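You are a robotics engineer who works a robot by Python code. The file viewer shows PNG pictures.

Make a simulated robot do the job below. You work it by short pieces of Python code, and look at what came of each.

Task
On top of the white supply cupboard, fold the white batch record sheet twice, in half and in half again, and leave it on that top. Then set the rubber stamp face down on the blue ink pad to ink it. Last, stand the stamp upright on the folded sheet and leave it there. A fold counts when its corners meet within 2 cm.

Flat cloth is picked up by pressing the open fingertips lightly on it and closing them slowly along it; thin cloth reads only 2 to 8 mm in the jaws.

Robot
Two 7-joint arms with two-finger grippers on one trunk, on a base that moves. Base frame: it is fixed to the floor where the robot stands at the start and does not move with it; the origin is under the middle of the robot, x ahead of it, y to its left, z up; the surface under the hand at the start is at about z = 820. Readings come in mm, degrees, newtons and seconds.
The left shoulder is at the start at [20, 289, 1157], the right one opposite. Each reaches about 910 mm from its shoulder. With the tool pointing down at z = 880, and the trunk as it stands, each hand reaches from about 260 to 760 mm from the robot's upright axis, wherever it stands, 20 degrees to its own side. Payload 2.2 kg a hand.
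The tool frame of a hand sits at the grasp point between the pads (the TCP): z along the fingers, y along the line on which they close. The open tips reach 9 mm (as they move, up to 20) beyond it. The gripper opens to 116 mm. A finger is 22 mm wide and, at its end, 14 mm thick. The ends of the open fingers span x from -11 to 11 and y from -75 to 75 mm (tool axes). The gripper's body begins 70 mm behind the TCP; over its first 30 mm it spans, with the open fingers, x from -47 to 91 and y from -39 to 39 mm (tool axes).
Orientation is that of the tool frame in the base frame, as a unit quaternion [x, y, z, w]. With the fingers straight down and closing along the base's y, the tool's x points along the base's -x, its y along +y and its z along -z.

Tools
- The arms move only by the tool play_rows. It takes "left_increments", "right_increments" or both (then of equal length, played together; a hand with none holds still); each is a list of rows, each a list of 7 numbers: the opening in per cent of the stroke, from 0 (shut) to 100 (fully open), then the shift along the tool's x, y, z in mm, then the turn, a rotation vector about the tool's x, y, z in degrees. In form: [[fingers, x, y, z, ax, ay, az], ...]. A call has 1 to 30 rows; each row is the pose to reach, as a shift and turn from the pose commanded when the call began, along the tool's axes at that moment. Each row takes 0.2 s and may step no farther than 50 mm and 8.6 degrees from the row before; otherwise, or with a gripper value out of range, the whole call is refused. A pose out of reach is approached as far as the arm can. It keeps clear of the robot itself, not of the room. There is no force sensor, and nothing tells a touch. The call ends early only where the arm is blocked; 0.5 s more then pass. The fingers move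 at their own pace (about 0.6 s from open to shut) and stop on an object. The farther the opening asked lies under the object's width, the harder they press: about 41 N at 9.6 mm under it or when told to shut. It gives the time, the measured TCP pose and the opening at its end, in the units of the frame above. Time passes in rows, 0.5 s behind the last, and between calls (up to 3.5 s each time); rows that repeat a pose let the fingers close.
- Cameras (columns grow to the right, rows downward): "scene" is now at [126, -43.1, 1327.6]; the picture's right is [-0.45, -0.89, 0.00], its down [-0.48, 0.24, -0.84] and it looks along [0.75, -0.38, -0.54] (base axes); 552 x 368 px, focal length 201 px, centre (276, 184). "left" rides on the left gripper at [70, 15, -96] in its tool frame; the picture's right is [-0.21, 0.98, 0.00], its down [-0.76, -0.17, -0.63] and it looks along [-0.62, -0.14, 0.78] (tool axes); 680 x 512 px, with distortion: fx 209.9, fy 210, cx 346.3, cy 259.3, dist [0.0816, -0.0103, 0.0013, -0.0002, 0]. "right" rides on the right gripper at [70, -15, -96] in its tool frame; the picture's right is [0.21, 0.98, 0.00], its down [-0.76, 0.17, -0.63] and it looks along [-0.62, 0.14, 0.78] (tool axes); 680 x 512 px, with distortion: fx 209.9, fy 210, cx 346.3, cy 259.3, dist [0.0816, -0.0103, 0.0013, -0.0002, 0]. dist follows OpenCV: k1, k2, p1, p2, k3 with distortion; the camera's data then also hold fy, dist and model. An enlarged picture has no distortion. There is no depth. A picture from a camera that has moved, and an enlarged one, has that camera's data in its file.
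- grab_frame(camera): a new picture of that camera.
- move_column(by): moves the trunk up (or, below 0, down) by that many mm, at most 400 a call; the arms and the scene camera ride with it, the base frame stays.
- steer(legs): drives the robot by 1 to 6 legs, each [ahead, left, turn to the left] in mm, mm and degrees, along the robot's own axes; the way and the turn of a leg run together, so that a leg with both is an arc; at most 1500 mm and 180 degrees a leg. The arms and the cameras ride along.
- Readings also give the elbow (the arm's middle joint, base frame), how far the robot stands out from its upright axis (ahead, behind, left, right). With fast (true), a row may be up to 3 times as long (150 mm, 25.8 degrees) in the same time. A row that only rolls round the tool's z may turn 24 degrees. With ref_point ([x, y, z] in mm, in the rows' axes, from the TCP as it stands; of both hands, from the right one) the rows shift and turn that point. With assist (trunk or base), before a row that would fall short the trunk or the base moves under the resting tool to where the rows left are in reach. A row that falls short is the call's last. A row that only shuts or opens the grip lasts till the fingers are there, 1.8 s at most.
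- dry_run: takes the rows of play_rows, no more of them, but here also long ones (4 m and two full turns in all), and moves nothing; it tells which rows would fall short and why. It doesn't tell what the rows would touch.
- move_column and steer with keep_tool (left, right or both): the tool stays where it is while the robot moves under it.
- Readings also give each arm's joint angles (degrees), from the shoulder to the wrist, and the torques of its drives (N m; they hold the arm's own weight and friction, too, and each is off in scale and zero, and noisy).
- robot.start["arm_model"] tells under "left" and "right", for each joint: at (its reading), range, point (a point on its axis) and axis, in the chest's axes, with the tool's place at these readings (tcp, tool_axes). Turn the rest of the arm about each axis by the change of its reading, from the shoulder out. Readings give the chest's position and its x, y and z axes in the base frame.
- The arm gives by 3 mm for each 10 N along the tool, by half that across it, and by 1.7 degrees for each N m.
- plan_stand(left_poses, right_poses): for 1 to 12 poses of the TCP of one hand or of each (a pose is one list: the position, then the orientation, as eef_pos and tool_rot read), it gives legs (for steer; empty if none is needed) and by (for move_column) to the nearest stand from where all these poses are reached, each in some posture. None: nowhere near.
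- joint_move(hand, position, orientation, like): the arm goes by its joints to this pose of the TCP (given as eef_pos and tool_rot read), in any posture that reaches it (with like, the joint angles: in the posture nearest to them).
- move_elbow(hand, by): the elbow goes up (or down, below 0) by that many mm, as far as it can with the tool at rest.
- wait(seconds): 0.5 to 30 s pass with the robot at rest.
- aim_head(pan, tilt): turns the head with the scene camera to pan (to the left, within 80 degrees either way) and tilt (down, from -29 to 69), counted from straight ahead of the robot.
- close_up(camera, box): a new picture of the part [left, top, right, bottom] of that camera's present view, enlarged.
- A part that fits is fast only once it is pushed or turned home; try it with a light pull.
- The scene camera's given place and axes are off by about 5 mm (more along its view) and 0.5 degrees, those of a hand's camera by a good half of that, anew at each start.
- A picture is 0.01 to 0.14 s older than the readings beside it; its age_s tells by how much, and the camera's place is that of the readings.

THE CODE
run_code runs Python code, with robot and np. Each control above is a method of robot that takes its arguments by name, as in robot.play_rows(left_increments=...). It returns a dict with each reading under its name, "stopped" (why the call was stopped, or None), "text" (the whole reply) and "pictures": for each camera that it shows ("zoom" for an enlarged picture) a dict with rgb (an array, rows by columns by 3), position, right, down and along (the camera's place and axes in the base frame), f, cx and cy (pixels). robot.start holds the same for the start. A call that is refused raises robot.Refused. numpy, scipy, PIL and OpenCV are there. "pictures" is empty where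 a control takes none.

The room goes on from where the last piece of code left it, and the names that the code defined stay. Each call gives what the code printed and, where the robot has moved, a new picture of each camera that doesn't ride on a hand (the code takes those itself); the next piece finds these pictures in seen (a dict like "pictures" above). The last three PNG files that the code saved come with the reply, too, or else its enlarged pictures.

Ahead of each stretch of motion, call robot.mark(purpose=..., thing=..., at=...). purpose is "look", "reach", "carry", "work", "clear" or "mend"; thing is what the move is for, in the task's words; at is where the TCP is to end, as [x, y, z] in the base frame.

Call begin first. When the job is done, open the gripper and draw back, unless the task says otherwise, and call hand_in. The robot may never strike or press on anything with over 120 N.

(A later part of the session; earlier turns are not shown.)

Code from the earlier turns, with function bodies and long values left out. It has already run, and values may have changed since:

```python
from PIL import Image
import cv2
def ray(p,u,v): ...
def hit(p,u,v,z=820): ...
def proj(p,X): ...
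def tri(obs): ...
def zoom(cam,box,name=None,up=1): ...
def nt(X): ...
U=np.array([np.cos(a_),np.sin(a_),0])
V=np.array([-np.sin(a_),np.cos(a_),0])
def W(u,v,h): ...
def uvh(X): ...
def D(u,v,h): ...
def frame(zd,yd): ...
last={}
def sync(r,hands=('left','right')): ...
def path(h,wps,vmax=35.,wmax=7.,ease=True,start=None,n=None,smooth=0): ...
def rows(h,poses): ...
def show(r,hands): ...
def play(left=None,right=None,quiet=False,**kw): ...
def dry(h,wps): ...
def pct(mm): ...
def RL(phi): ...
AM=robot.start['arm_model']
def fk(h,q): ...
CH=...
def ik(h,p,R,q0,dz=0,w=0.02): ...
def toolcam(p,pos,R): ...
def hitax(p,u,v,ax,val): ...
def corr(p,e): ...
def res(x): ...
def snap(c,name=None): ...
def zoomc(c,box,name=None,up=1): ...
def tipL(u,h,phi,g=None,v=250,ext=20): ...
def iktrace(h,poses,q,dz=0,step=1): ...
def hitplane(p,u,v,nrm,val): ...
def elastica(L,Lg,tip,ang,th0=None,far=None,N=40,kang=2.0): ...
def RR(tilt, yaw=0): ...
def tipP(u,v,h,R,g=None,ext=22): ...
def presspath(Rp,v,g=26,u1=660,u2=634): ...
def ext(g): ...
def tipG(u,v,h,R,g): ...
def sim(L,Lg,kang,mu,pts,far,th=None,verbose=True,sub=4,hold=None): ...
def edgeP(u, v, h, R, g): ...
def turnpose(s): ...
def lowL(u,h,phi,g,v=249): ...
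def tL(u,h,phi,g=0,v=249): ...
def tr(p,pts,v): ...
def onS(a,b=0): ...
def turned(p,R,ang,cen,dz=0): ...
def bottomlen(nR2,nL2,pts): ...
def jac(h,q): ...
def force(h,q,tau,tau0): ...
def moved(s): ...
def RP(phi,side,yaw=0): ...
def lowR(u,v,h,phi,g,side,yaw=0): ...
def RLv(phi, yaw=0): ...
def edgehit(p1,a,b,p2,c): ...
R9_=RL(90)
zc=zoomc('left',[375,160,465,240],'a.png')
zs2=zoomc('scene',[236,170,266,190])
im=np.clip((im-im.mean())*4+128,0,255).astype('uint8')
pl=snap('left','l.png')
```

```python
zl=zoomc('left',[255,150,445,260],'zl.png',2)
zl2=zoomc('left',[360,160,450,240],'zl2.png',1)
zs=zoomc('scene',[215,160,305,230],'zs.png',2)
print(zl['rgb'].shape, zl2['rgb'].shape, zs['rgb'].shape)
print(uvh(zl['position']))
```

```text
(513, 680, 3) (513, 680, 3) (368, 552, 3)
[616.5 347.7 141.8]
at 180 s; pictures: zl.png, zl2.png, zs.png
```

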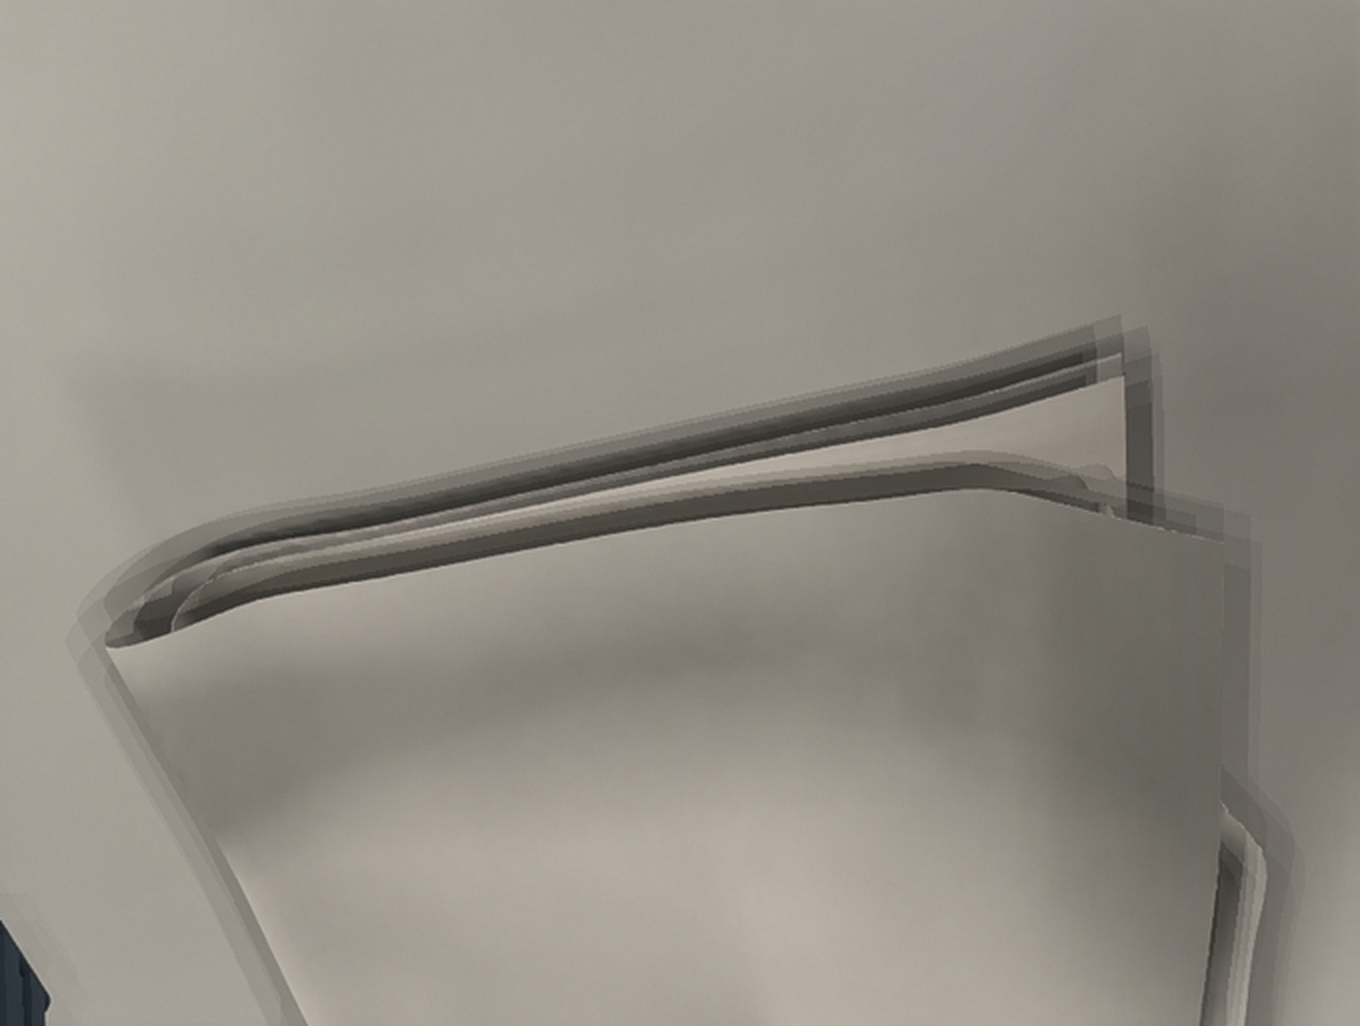

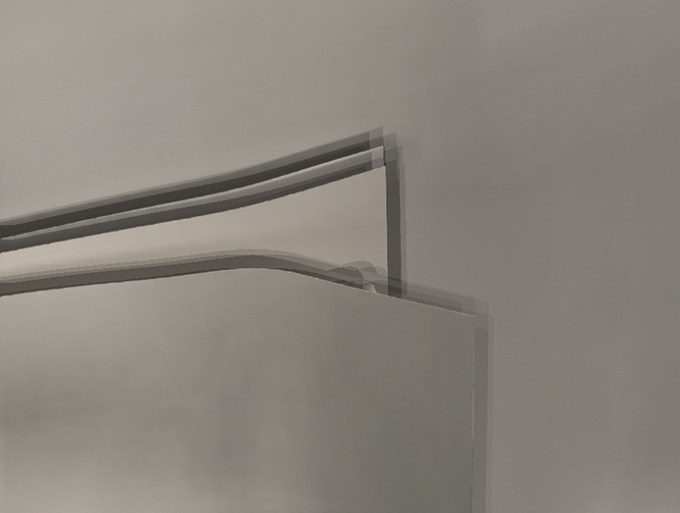

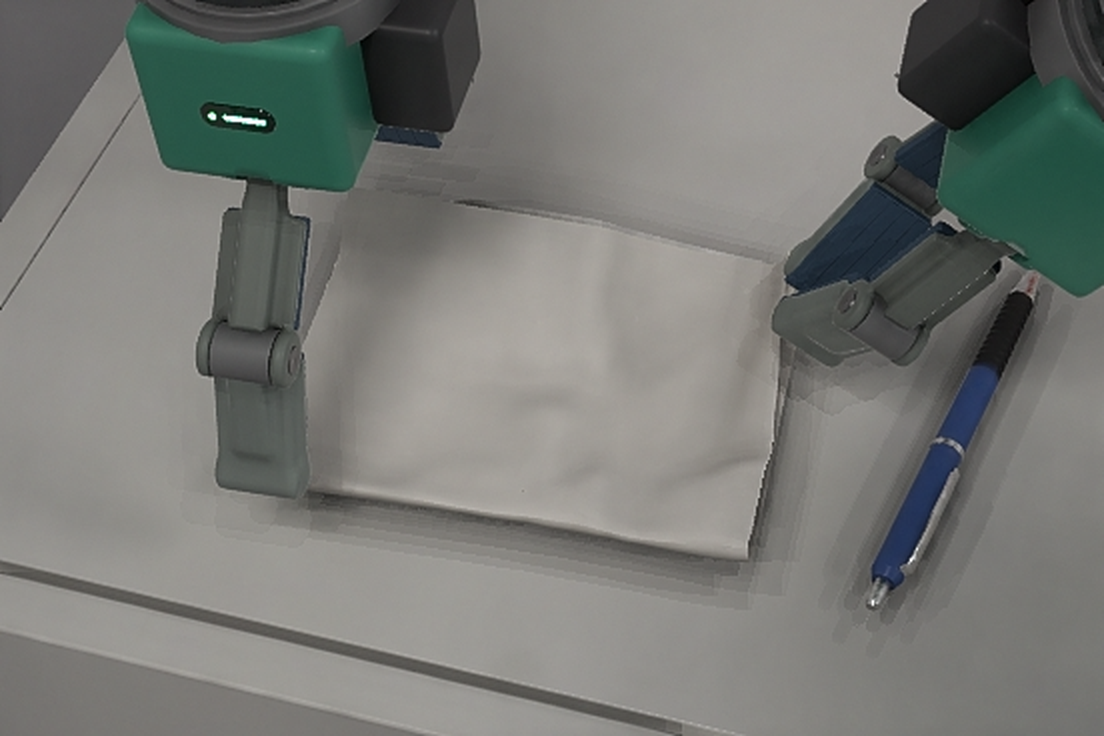

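```python
zr=zoomc('right',[295,180,375,240],'zr.png',2)
zr2=zoomc('right',[300,170,470,270],'zr2.png',2)
print(uvh(zr['position']))
for X in [(647,289,3),(649,283.5,30),(642,281,15),(648,142,5),(648,142,24)]:
    print(X,2*proj(zr,W(*X)))
```

```text
[644.7  11.9  81.6]
(647, 289, 3) [ 383.1 1235.4]
(649, 283.5, 30) [ 302.1 1548. ]
(642, 281, 15) [ 426.5 1366.5]
(648, 142, 5) [487.8 289.7]
(648, 142, 24) [412.1 720.2]
at 180 s; pictures: zr.png, zr2.png
```

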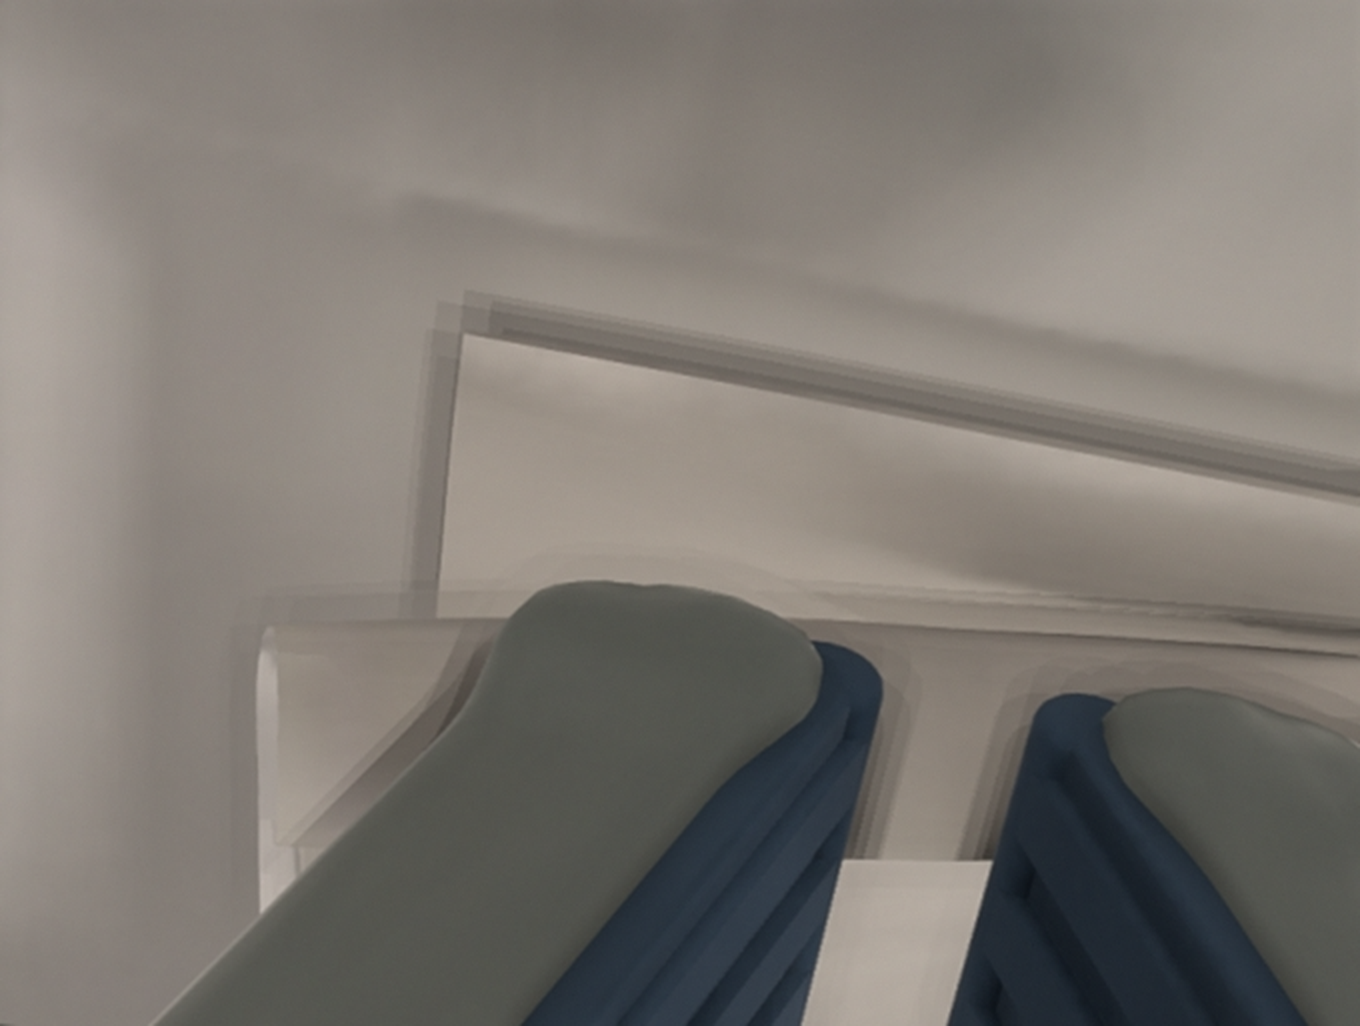

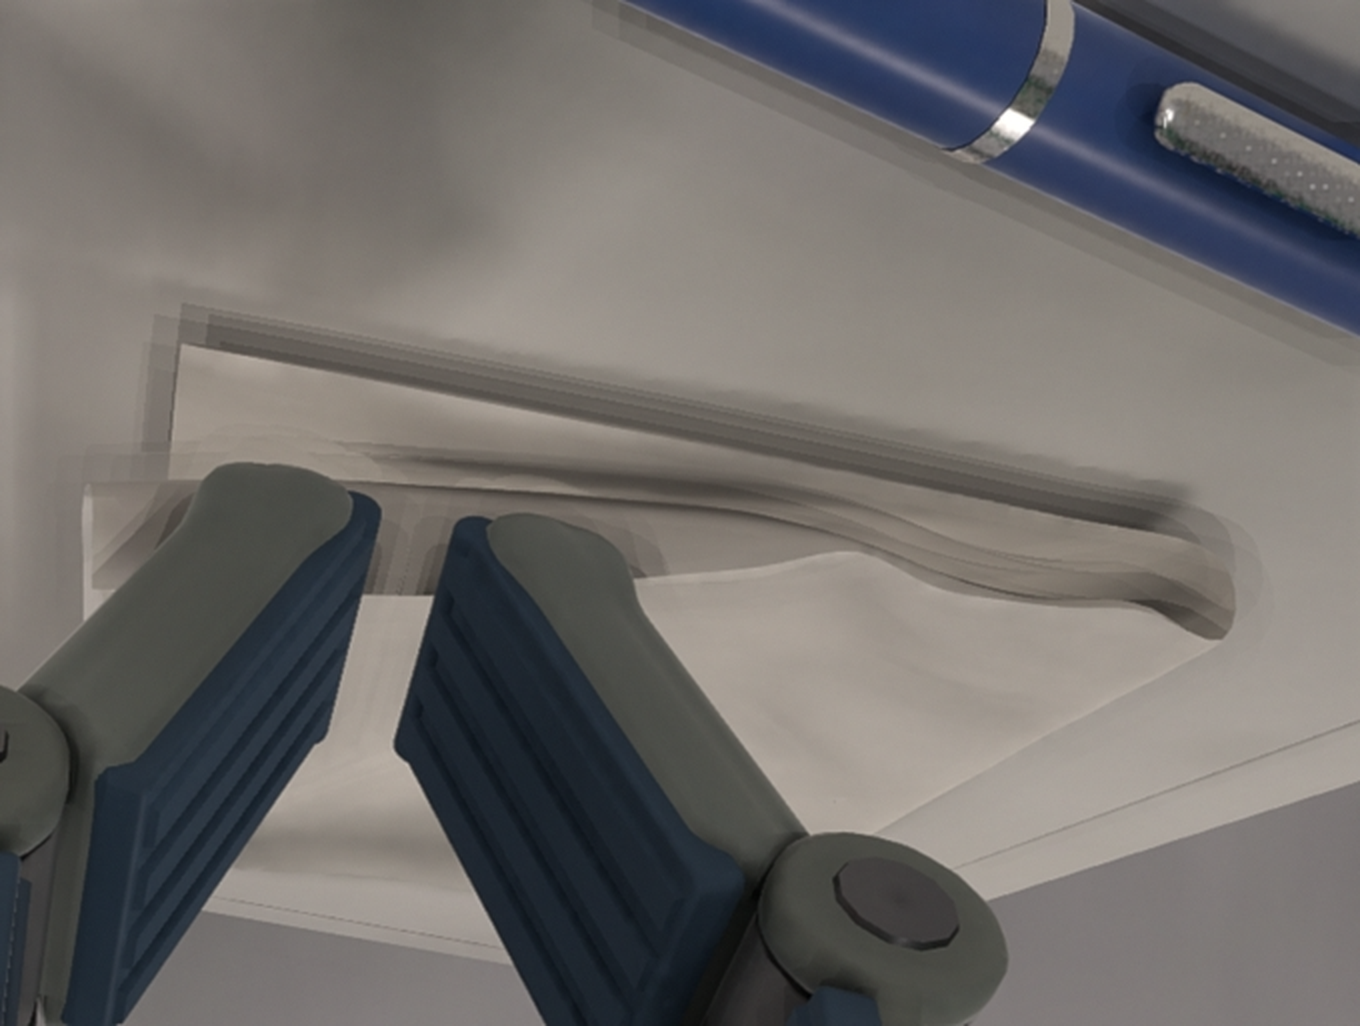

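```python
def RLt(t):
    f=np.radians(t); return frame(D(0,-np.sin(f),-np.cos(f)),U)
print(np.degrees((RLt(0).inv()*RL(90)).magnitude()))
L=[edgeP(u,v,h,RLt(t),g) for u,v,h,t,g in [(603,283,40,2,85),(602,283,43,8,60),(601,283,44,15,35),(600,284,42,22,12),(600,284,36,29,8),(600,285,28,34,8),(600,285,24,36,8)]]
Rr=path('right',[edgeP(620,135,38,RR(36,90),6),edgeP(600,148,40,RR(36,90),8)],n=7,smooth=1)
print(robot.dry_run(left_increments=rows('left',L),right_increments=rows('right',Rr))['text'])
```

```text
3.5083546492674376e-15
every row is in reach
at 180 s; pictures: scene
```

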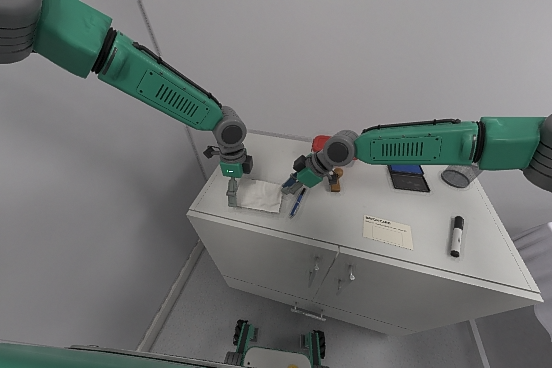

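```python
r=last['r']; show(r,['left','right'])
print(CH[0])
np.set_printoptions(precision=1,suppress=True)
q=iktrace('left',L,np.array(r['left_joint angles']),dz=r['chest position'][2]-CH[0][2])
q=iktrace('right',Rr,np.array(r['right_joint angles']),dz=r['chest position'][2]-CH[0][2],step=3)
print(nt(L[-1][0]-207*L[-1][1].apply([0,0,1])))
```

```text
left uvh [602.1 271.5  47.3] err [-0.9 -0.5 -1.1] rot err 0.6 gap 114.5 elbow nt [ 394.   476.4 1306.2] q [116.7, 12.4, 34.2, 97.0, -58.7, -42.4, -37.1] tau [25.84, 1.4, 2.96, -5.17, 0.01, 0.0, -0.32]
right uvh [628.6 126.   47.4] err [ 0.6 -0.6  0.8] rot err 0.2 gap 5.4 elbow nt [ 527.8 -249.8 1160.4] q [90.0, 20.5, 68.0, 89.8, -73.4, -34.0, -27.0] tau [23.49, 0.55, 10.02, -0.44, 0.07, 0.81, 0.08]
chest [131.6, 28.0, 1169.8] stopped None
[ 128.8   26.3 1156.2]
0 [116.4  14.1  35.3  96.3 -57.8 -43.  -39.5] 0.0 [ 393.9  488.  1306.7]
1 [115.9  19.4  37.6  97.6 -56.4 -41.6 -43.6] 0.0 [ 383.   518.5 1301.2]
2 [113.9  25.3  40.5  98.3 -54.5 -40.1 -48.9] 0.0 [ 370.8  551.6 1286. ]
3 [110.5  31.   43.9  98.2 -52.1 -38.8 -55.1] 0.0 [ 358.6  581.4 1262.7]
4 [105.6  36.   48.2  97.3 -48.9 -38.3 -62.2] 0.0 [ 346.4  606.2 1233.8]
5 [101.2  39.2  51.9  96.  -46.  -38.3 -68.2] 0.0 [ 337.3  621.1 1209.7]
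6 [ 99.2  40.3  53.5  95.3 -44.8 -38.4 -70.7] 0.0 [ 333.9  625.9 1199.4]
0 [ 89.7  20.   68.5  88.9 -72.7 -34.7 -27.9] 0.0 [ 526.4 -245.7 1157.3]
3 [ 91.5  19.2  67.6  91.3 -74.1 -33.8 -23.9] 0.0 [ 527.2 -241.2 1168.3]
6 [ 92.7  18.2  66.4  93.3 -76.2 -32.2 -19.7] 0.0 [ 527.8 -235.  1175.1]
[ 568.1  452.  1028.6]
at 180 s; pictures: none, as the robot has not moved
```

```python
L=[edgeP(u,v,h,RLt(t),g) for u,v,h,t,g in [(603,283,40,2,85),(602,283,43,7,60),(601,283,44,13,35),(600,284,42,19,12),(600,284,36,25,8),(600,285,28,29,8),(600,285,24,30,8)]]
robot.mark(purpose='reach',thing='batch record sheet (ends of the second fold)',at=[float(x) for x in L[-1][0]])
r=play(left=L,right=Rr)
pl2=snap('left','l.png')
a=proj(pl2,W(545,289,10)); b=proj(pl2,W(660,285,25)); print(a,b,uvh(pl2['position']))
zl_b=zoomc('left',[int(a[0])-15,int(min(a[1],b[1]))-50,int(b[0])+15,int(max(a[1],b[1]))+40],'zl.png',2)
```

```text
left uvh [600.5 283.9  44.5] err [ 0.5 -0.7 -0.7] rot err 0.2 gap 8.3 elbow nt [ 347.1  610.4 1227.2] q [104.8, 36.6, 48.2, 97.9, -49.0, -36.9, -62.9] tau [25.72, -1.63, 4.55, -1.27, 0.33, 0.19, -0.3]
right uvh [599.1 146.4  62.5] err [-0.9  0.1  1.3] rot err 0.2 gap 8.3 elbow nt [ 526.6 -240.1 1178.3] q [93.6, 18.8, 66.5, 95.0, -77.2, -32.4, -18.1] tau [22.87, 0.99, 10.47, -0.54, 0.12, 0.82, 0.04]
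chest [130.7, 28.5, 1166.6] stopped None
[260.2 220.6] [452.5 207.7] [614.3 396.7  88.6]
at 182 s; pictures: scene, l.png, zl.png
```

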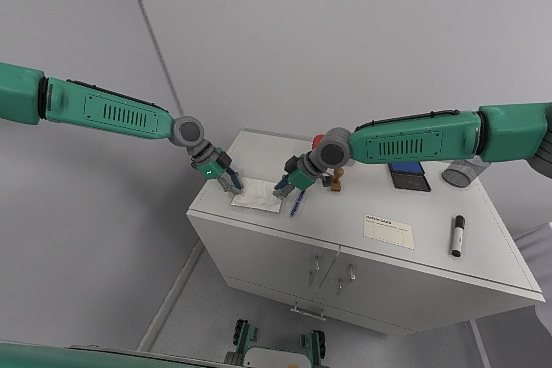

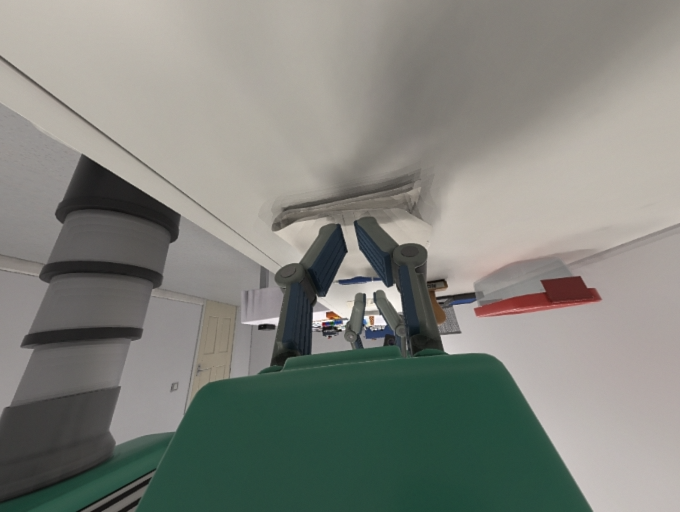

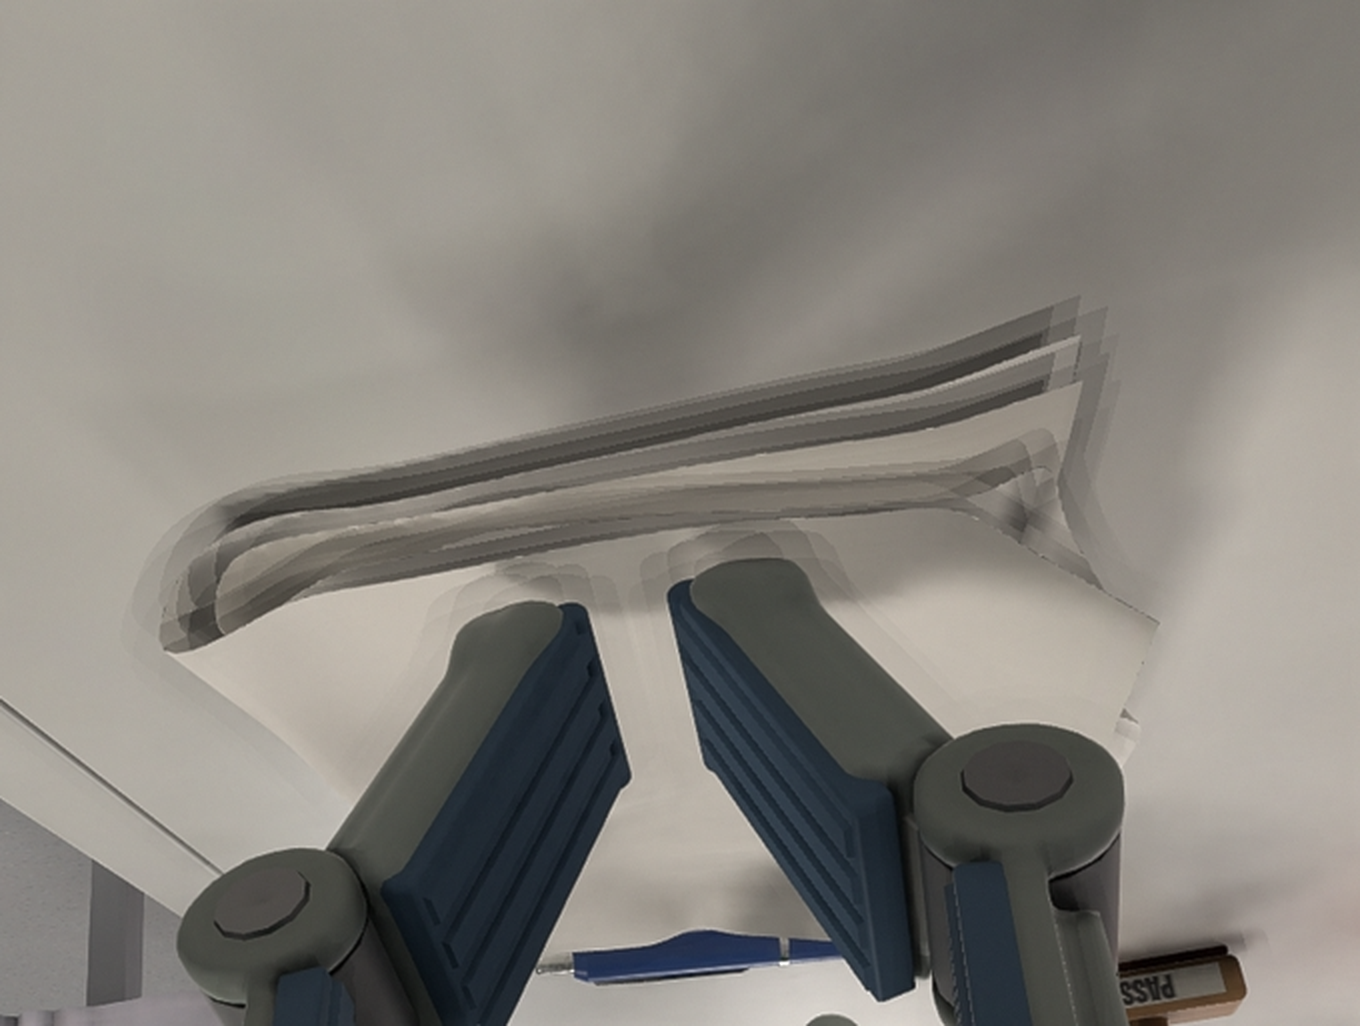

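```python
def enh(p,name,up=2,rot=True,clip=3.0):
    im=p['rgb']; g=cv2.cvtColor(im,cv2.COLOR_RGB2GRAY).astype(np.float32)
    lo,hi=np.percentile(g,[1,99.7]); g=np.clip((g-lo)/(hi-lo),0,1)*255
    g=cv2.resize(g,None,fx=up,fy=up,interpolation=cv2.INTER_CUBIC)
    Image.fromarray(np.clip(g,0,255).astype(np.uint8)).save(name)
zc=zoomc('left',[385,165,445,225]); enh(zc,'zc.png')
zn=zoomc('left',[262,190,322,240]); enh(zn,'zn.png')
```

```text
at 182 s; pictures: zc.png, zn.png
```

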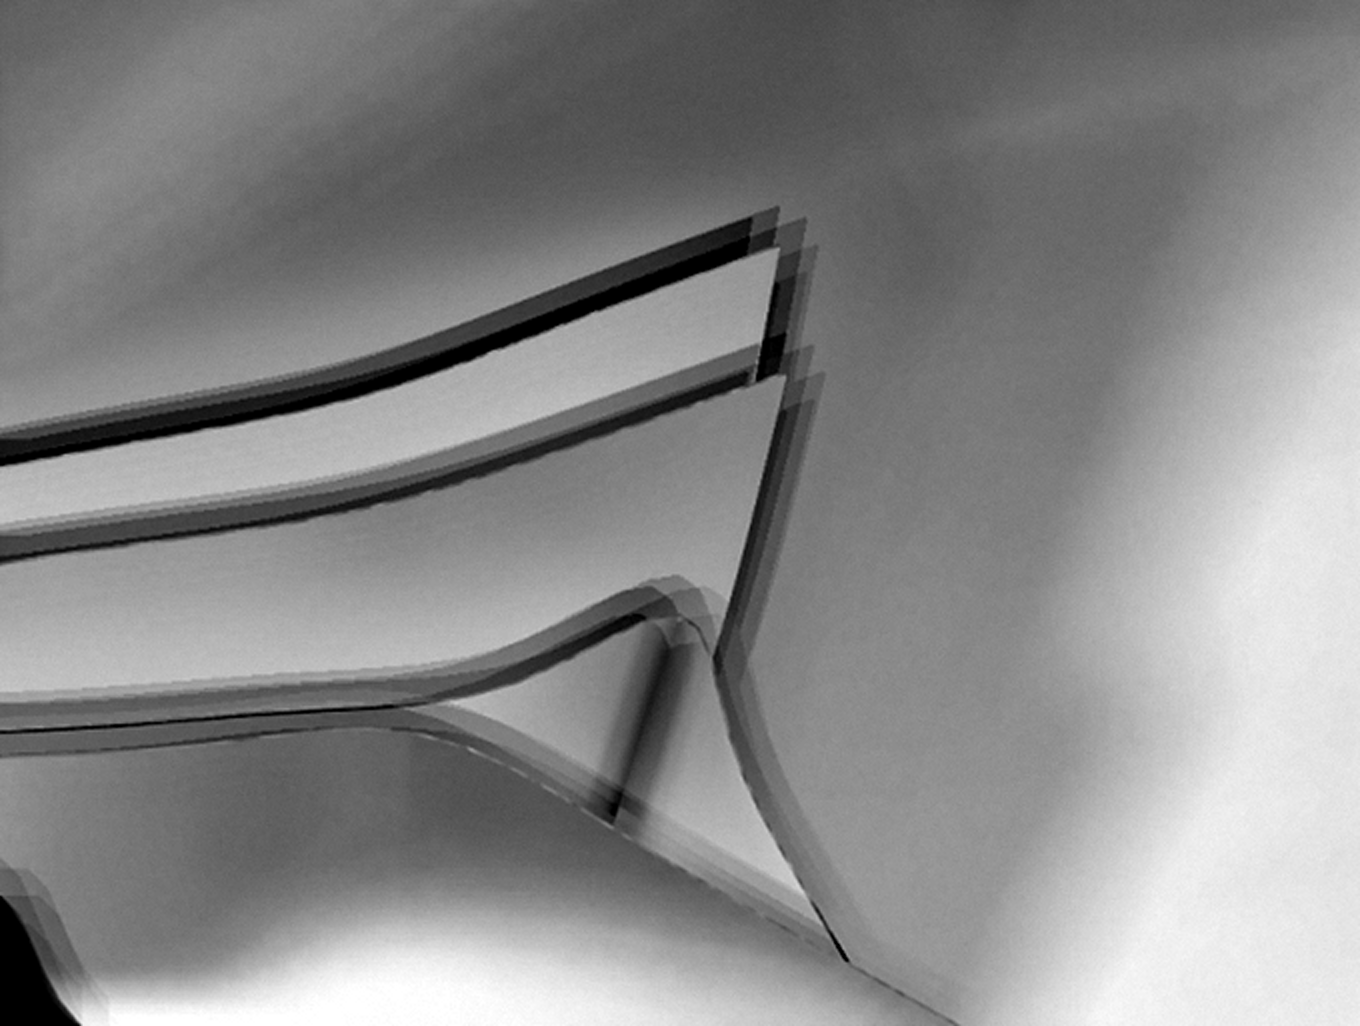

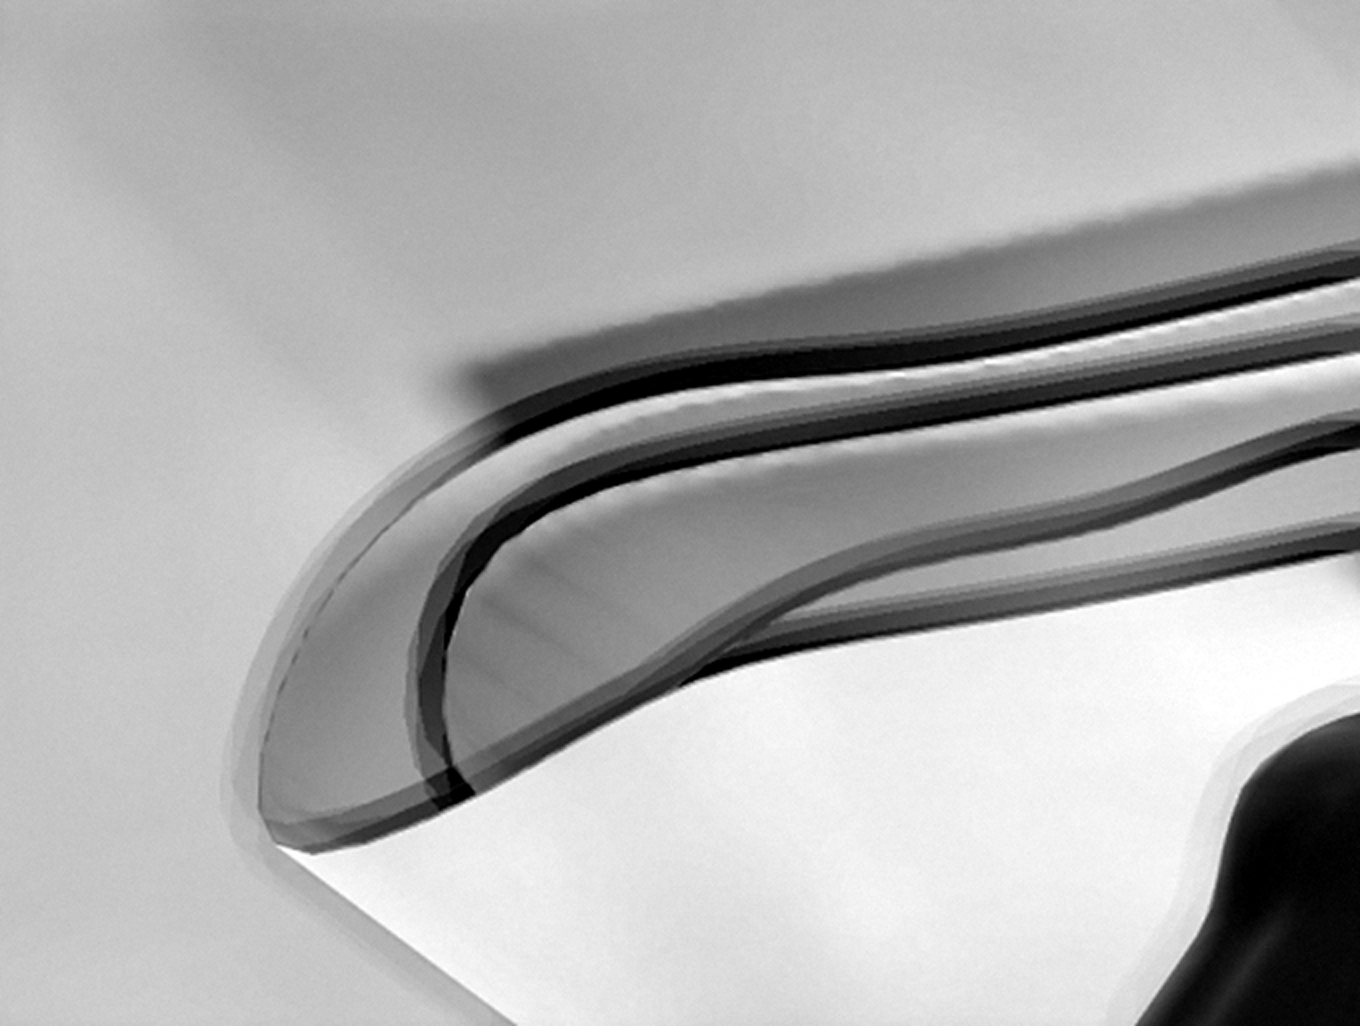

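```python
for nme,o in dict(L1=[(zl2,384,146),(zc,779/2,248/2)],L2=[(zl2,385,166),(zc,786/2,376/2)],L4=[(zl2,474,313),(zl_b,1157/2,623/2)],kink=[(zl2,372,288),(zc,660/2,615/2)],nose=[(zl,53,322.5),(zn,275/2,843/2)],L4bend=[(zl2,252,268),(zc,380/2,728/2)]).items():
    X,e=tri(o); print(nme,uvh(X),e)
def atv(p,x,y,v):
    o,d=ray(p,x,y); o_=uvh(o); d_=np.array([d@U,d@V,d[2]]); return o_+d_*(v-o_[1])/d_[1]
print('L3 edge'); 
for x,y in [(0,732),(400,706),(520,675),(660,615),(716,665),(770,810),(848,960)]: print([atv(zc,x/2,y/2,v) for v in (278,281)])
print('inner nose')
for x,y in [(1360,352),(900,430),(620,485),(500,545),(445,680),(475,795)]: print([atv(zn,x/2,y/2,v) for v in (282,285)])
print('L3 near nose')
for x,y in [(770,625),(900,570),(1100,530),(1360,447)]: print([atv(zn,x/2,y/2,v) for v in (279,282)])
print('outer nose')
for x,y in [(1360,278),(900,378),(700,388),(500,445),(340,580),(262,760),(275,843),(400,830),(680,685),(900,635),(1360,548)]: print([atv(zn,x/2,y/2,v) for v in (284,287)])
```

```text
L1 [646.7 290.5   6. ] [0.1, 0.1]
L2 [645.6 290.7  11.3] [0.0, 0.0]
L4 [647.3 286.7  35. ] [0.2, 0.2]
kink [643.4 278.   11.1] [0.7, 0.7]
nose [552.5 288.3  19. ] [0.4, 0.4]
L4bend [631.1 286.8  19.1] [0.2, 0.2]
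L3 edge
[array([618.6, 278. ,  10.5]), array([618.5, 281. ,  12.4])]
[array([633.1, 278. ,  12.7]), array([632.6, 281. ,  14.7])]
[array([637.5, 278. ,  12.4]), array([636.9, 281. ,  14.4])]
[array([642.8, 278. ,  11.1]), array([642.1, 281. ,  13.1])]
[array([644.2, 278. ,  13.6]), array([643.5, 281. ,  15.5])]
[array([644.7, 278. ,  20. ]), array([643.9, 281. ,  21.7])]
[array([645.9, 278. ,  26.4]), array([645.1, 281. ,  28. ])]
inner nose
[array([586.9, 282. ,   4.7]), array([587.6, 285. ,   6.9])]
[array([571.3, 282. ,   4.1]), array([572.4, 285. ,   6.3])]
[array([561.5, 282. ,   3.9]), array([562.9, 285. ,   6.2])]
[array([557.2, 282. ,   5.3]), array([558.7, 285. ,   7.5])]
[array([555.3, 282. ,  10. ]), array([556.9, 285. ,  12.1])]
[array([556.4, 282. ,  14.6]), array([557.9, 285. ,  16.5])]
L3 near nose
[array([565.4, 279. ,   8.4]), array([566.6, 282. ,  10.5])]
[array([569.9, 279. ,   7.3]), array([571.1, 282. ,   9.4])]
[array([576.9, 279. ,   7.3]), array([577.9, 282. ,   9.4])]
[array([585.9, 279. ,   6.2]), array([586.6, 282. ,   8.3])]
outer nose
[array([587.5, 284. ,   3.4]), array([588.2, 287. ,   5.7])]
[array([572.1, 284. ,   3.6]), array([573.2, 287. ,   5.8])]
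[array([565.2, 284. ,   2.3]), array([566.5, 287. ,   4.6])]
[array([558.2, 284. ,   2.9]), array([559.7, 287. ,   5.2])]
[array([552.6, 284. ,   6.8]), array([554.3, 287. ,   9. ])]
[array([550., 284.,  13.]), array([551.7, 287. ,  15. ])]
[array([550.6, 284. ,  16.2]), array([552.3, 287. ,  18.1])]
[array([554.9, 284. ,  16.6]), array([556.4, 287. ,  18.5])]
[array([564.4, 284. ,  13.4]), array([565.7, 287. ,  15.4])]
[array([571.8, 284. ,  13.1]), array([572.9, 287. ,  15.2])]
[array([586.8, 284. ,  13.4]), array([587.6, 287. ,  15.4])]
at 182 s; pictures: none, as the robot has not moved
```

```python
r=last['r']; dz=r['chest position'][2]-CH[0][2]
q0=np.array(r['right_joint angles'])
P=path('right',[tipG(560,158,45,RR(2,5),10),tipG(550,160,30,RR(0,0),10)],wmax=7.5)
q=iktrace('right',P,q0,dz,3)
q=iktrace('right',[tipG(548,160,6,RR(0,0),10),tipG(548,215,6,RR(0,0),100),tipG(548,225,6,RR(0,0),100)],q,dz)
print(AM['right']['range'])
dry('right',[tipG(560,158,45,RR(2,5),10),tipG(550,160,30,RR(0,0),10),tipG(548,160,6,RR(0,0),10),tipG(548,215,6,RR(0,0),100)])
zr3=zoomc('right',[255,165,430,260],'zr.png',2)
zs=zoomc('scene',[215,160,305,230],'zs.png',2)
```

```text
0 [ 94.1  17.7  65.5  94.2 -77.9 -32.1 -14.2] 0.0 [ 527.8 -232.2 1179.8]
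3 [101.2  12.1  58.8  97.3 -87.1 -32.3  20.9] 0.0 [ 525.1 -198.8 1222.2]
6 [105.2   6.2  56.6  97.  -87.6 -38.9  47.1] 0.0 [ 518.3 -162.  1246.5]
9 [106.9   0.5  56.3  93.3 -80.8 -47.3  64.6] 0.0 [ 510.  -127.2 1256.8]
12 [106.9  -4.4  56.4  87.2 -71.4 -56.2  78.1] 0.0 [ 502.2  -96.8 1255.8]
14 [105.2  -5.9  55.7  85.3 -68.7 -57.1  84.6] 0.0 [ 501.8  -87.4 1244.8]
0 [103.   -6.8  54.1  84.5 -70.2 -55.4  85.2] 0.0 [ 502.9  -81.9 1230.3]
1 [ 99.  -14.5  55.7  72.9 -68.2 -58.7  82.9] 0.0 [ 487.   -36.3 1204.4]
2 [ 98.4 -15.9  56.   70.6 -67.8 -59.5  82.3] 0.0 [ 483.1  -28.2 1200.1]
[[-66.0, 170.0], [-23.0, 147.0], [-147.0, 147.0], [2.0, 144.0], [-164.0, 164.0], [-115.0, 115.0], [-172.0, 172.0]]
every row is in reach
at 182 s; pictures: scene, zr.png, zs.png
```

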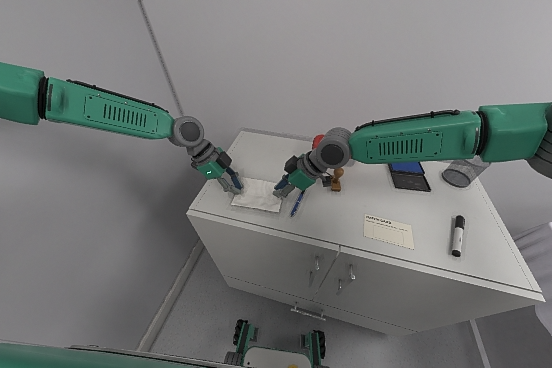

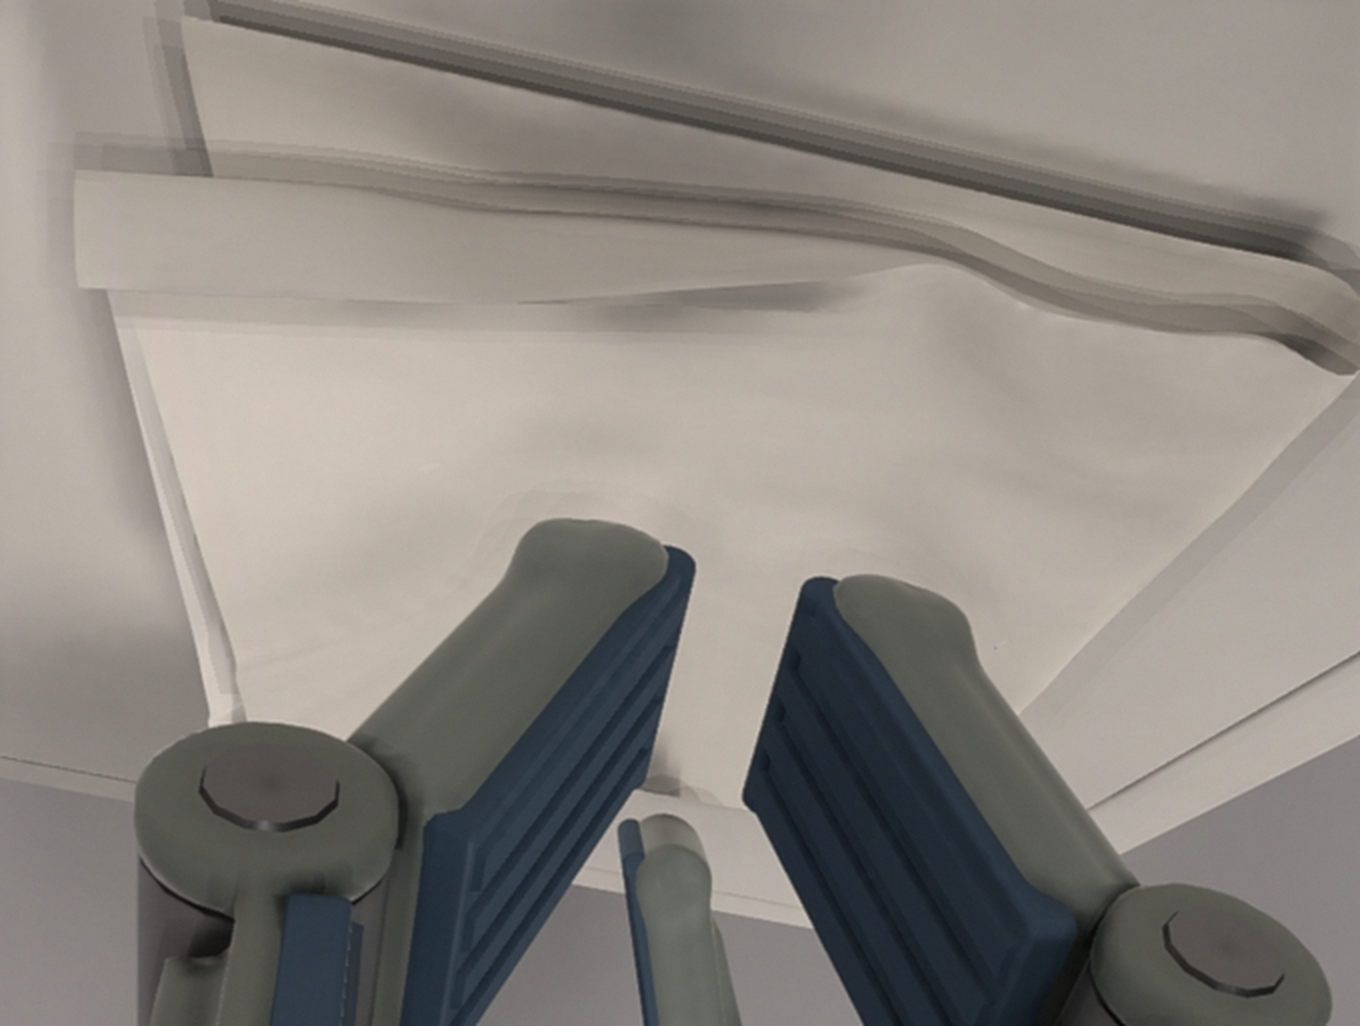

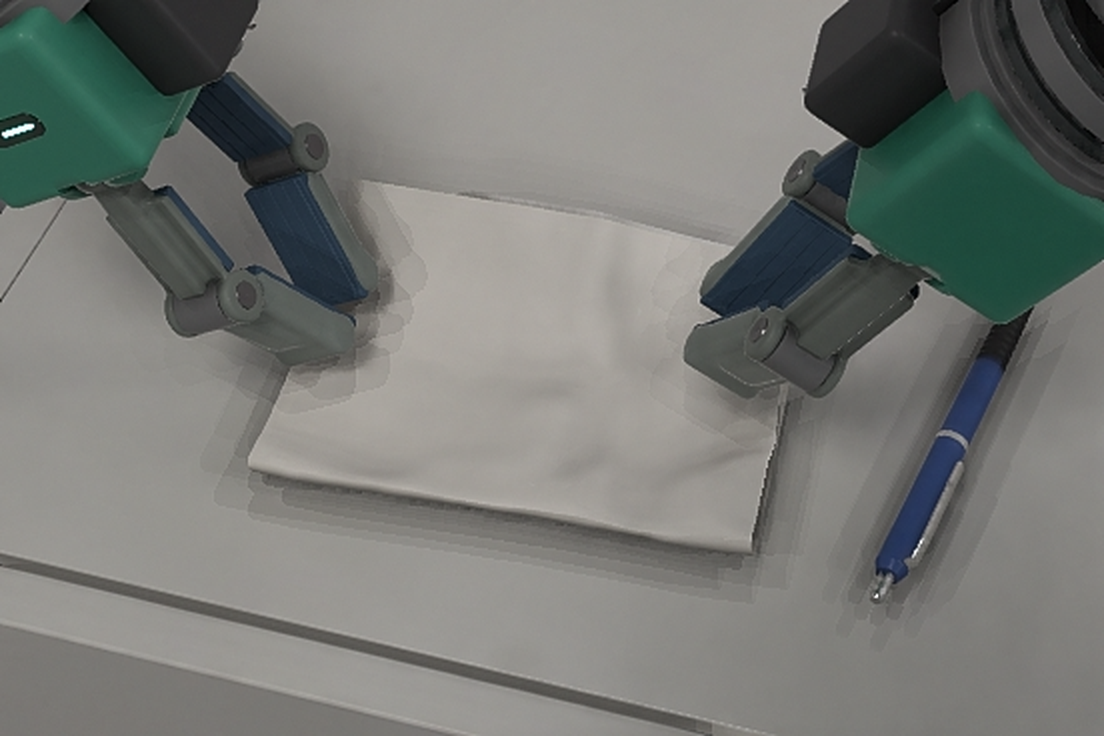

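```python
for nme,o in dict(botR=[(zr,464/2,334/2),(zr3,186/2,18/2)],strutLo=[(zr,266/2,630/2),(zr3,76/2,170/2)],strutHi=[(zr,275/2,845/2),(zr3,78/2,288/2)],kink=[(zr2,850/2,552/2),(zr3,940/2,265/2)],nose=[(zr2,1222/2,638/2),(zr3,1350/2,374/2)],nose2=[(zr2,1222/2,638/2),(zr3,1350/2,374/2),(zs,750/2,552/2)],noseL=[(zn,275/2,843/2),(zs,249/2,466/2)],L4=[(zl_b,1157/2,623/2),(zs,361/2,180/2)]).items():
    X,e=tri(o); print(nme,uvh(X),e)
print(uvh(zr3['position']))
```

```text
botR [648.7 144.9   5.6] [0.1, 0.1]
strutLo [654.6 147.8  18.9] [0.1, 0.1]
strutHi [653.  150.3  27.1] [0.3, 0.3]
kink [586.9 145.9  11.8] [0.2, 0.2]
nose [549.7 146.7  12.7] [0.2, 0.2]
nose2 [550.8 143.5  13.9] [1.2, 0.9, 1.9]
noseL [550.1 285.6  16.4] [1.2, 1.2]
L4 [648.3 282.2  32.7] [0.2, 0.2]
[615.6  31.3  98.4]
at 182 s; pictures: none, as the robot has not moved
```

```python
P=path('right',[tipG(568,162,46,RR(4,9),4),tipG(556,166,26,RR(0,0),4)],wmax=8,smooth=1)
print(len(P))
robot.mark(purpose='reach',thing='batch record sheet (second crease, right end)',at=[float(x) for x in P[-1][0]])
r=play(right=P)
tau0R=np.array(r['right_joint torques'])
pr=snap('right','r.png')
zr4=zoomc('right',[270,170,480,290],'zr.png',2)
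```

```text
14
right uvh [556.8 165.2  42.9] err [ 0.8 -0.8 -0.6] rot err 0.3 gap 3.7 elbow nt [ 496.1  -82.4 1245.9] q [105.4, -7.1, 54.6, 84.2, -67.5, -56.2, 84.0] tau [22.62, 3.64, 7.46, -3.02, -0.04, 0.27, 0.05]
chest [130.3, 28.3, 1169.4] stopped None
at 186 s; pictures: scene, r.png, zr.png
```

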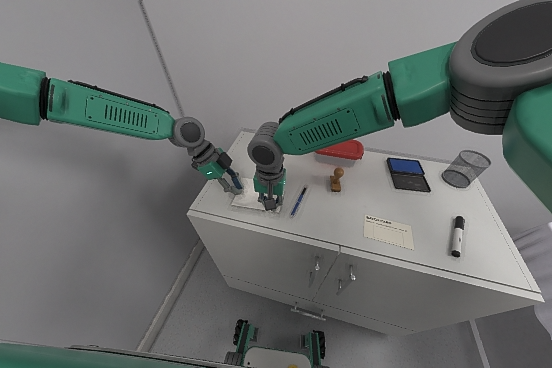

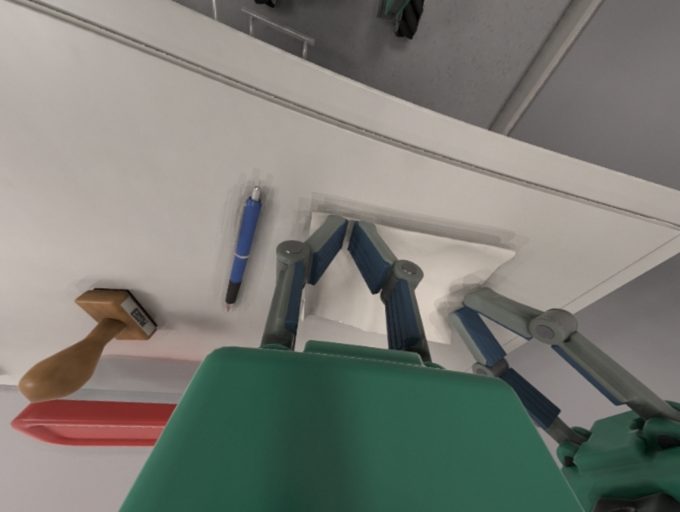

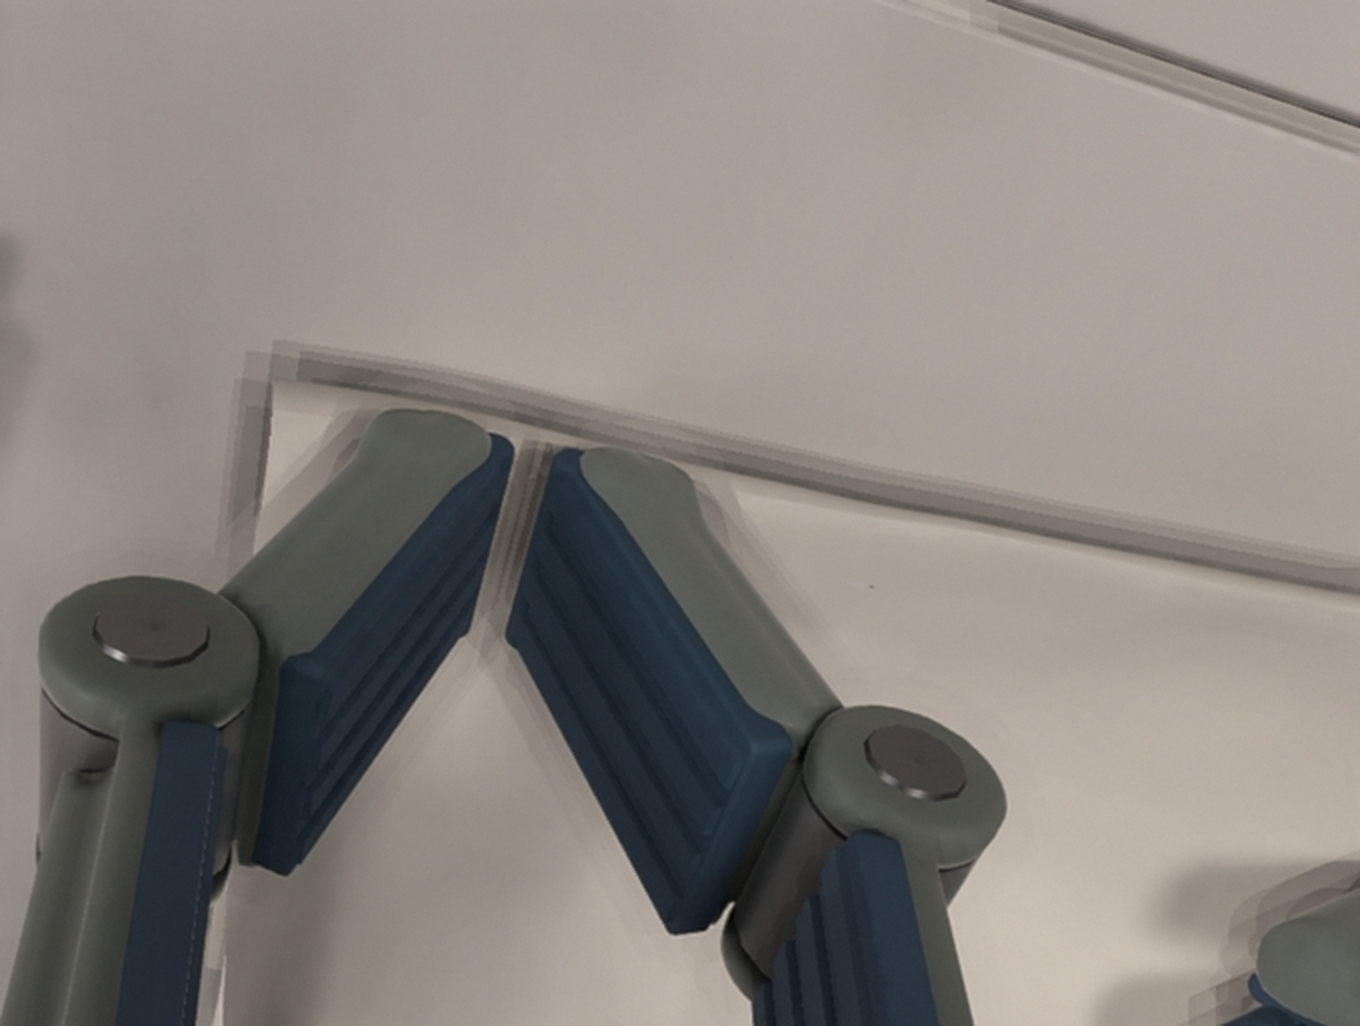

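```python
st_r=zoomc('right',[10,275,170,410]); st_s=zoomc('scene',[320,160,356,200]); pad_s=zoomc('scene',[380,150,440,198]); st_l=zoomc('left',[415,268,465,335])
R0=RR(0,0)
def vc(g): return 166+54*g/100
P=[tipG(555.5,166,19,R0,4),tipG(555,166,14,R0,4),tipG(553.5,166,10,R0,4),tipG(552,166,6.5,R0,4),tipG(551.5,166,4.5,R0,4)]
P+=[tipG(551.5,vc(g),4.5,R0,g) for g in (10,17,24,31,38,45,52)]
robot.mark(purpose='work',thing='batch record sheet (iron the second crease)',at=[float(x) for x in P[-1][0]])
r=play(right=P)
print('F',force('right',np.array(r['right_joint angles']),r['right_joint torques'],tau0R))
zl_c=zoomc('left',[245,157,467,260],'zl.png',2)
zn2=zoomc('left',[255,185,325,245]); enh(zn2,'zn.png')
zr5=zoomc('right',[250,170,530,330],'zr.png',2)
```

```text
right uvh [550.5 193.2  25. ] err [-1.  -0.8  0.6] rot err 0.3 gap 58.8 elbow nt [ 492.3  -56.4 1223.7] q [102.2, -11.4, 54.6, 78.6, -67.4, -56.7, 83.9] tau [21.69, 2.94, 6.69, -2.78, -0.06, 0.27, 0.12]
chest [130.1, 28.4, 1169.5] stopped None
F [-0.  -0.1  2.6]
at 190 s; pictures: scene, zl.png, zn.png, zr.png
```

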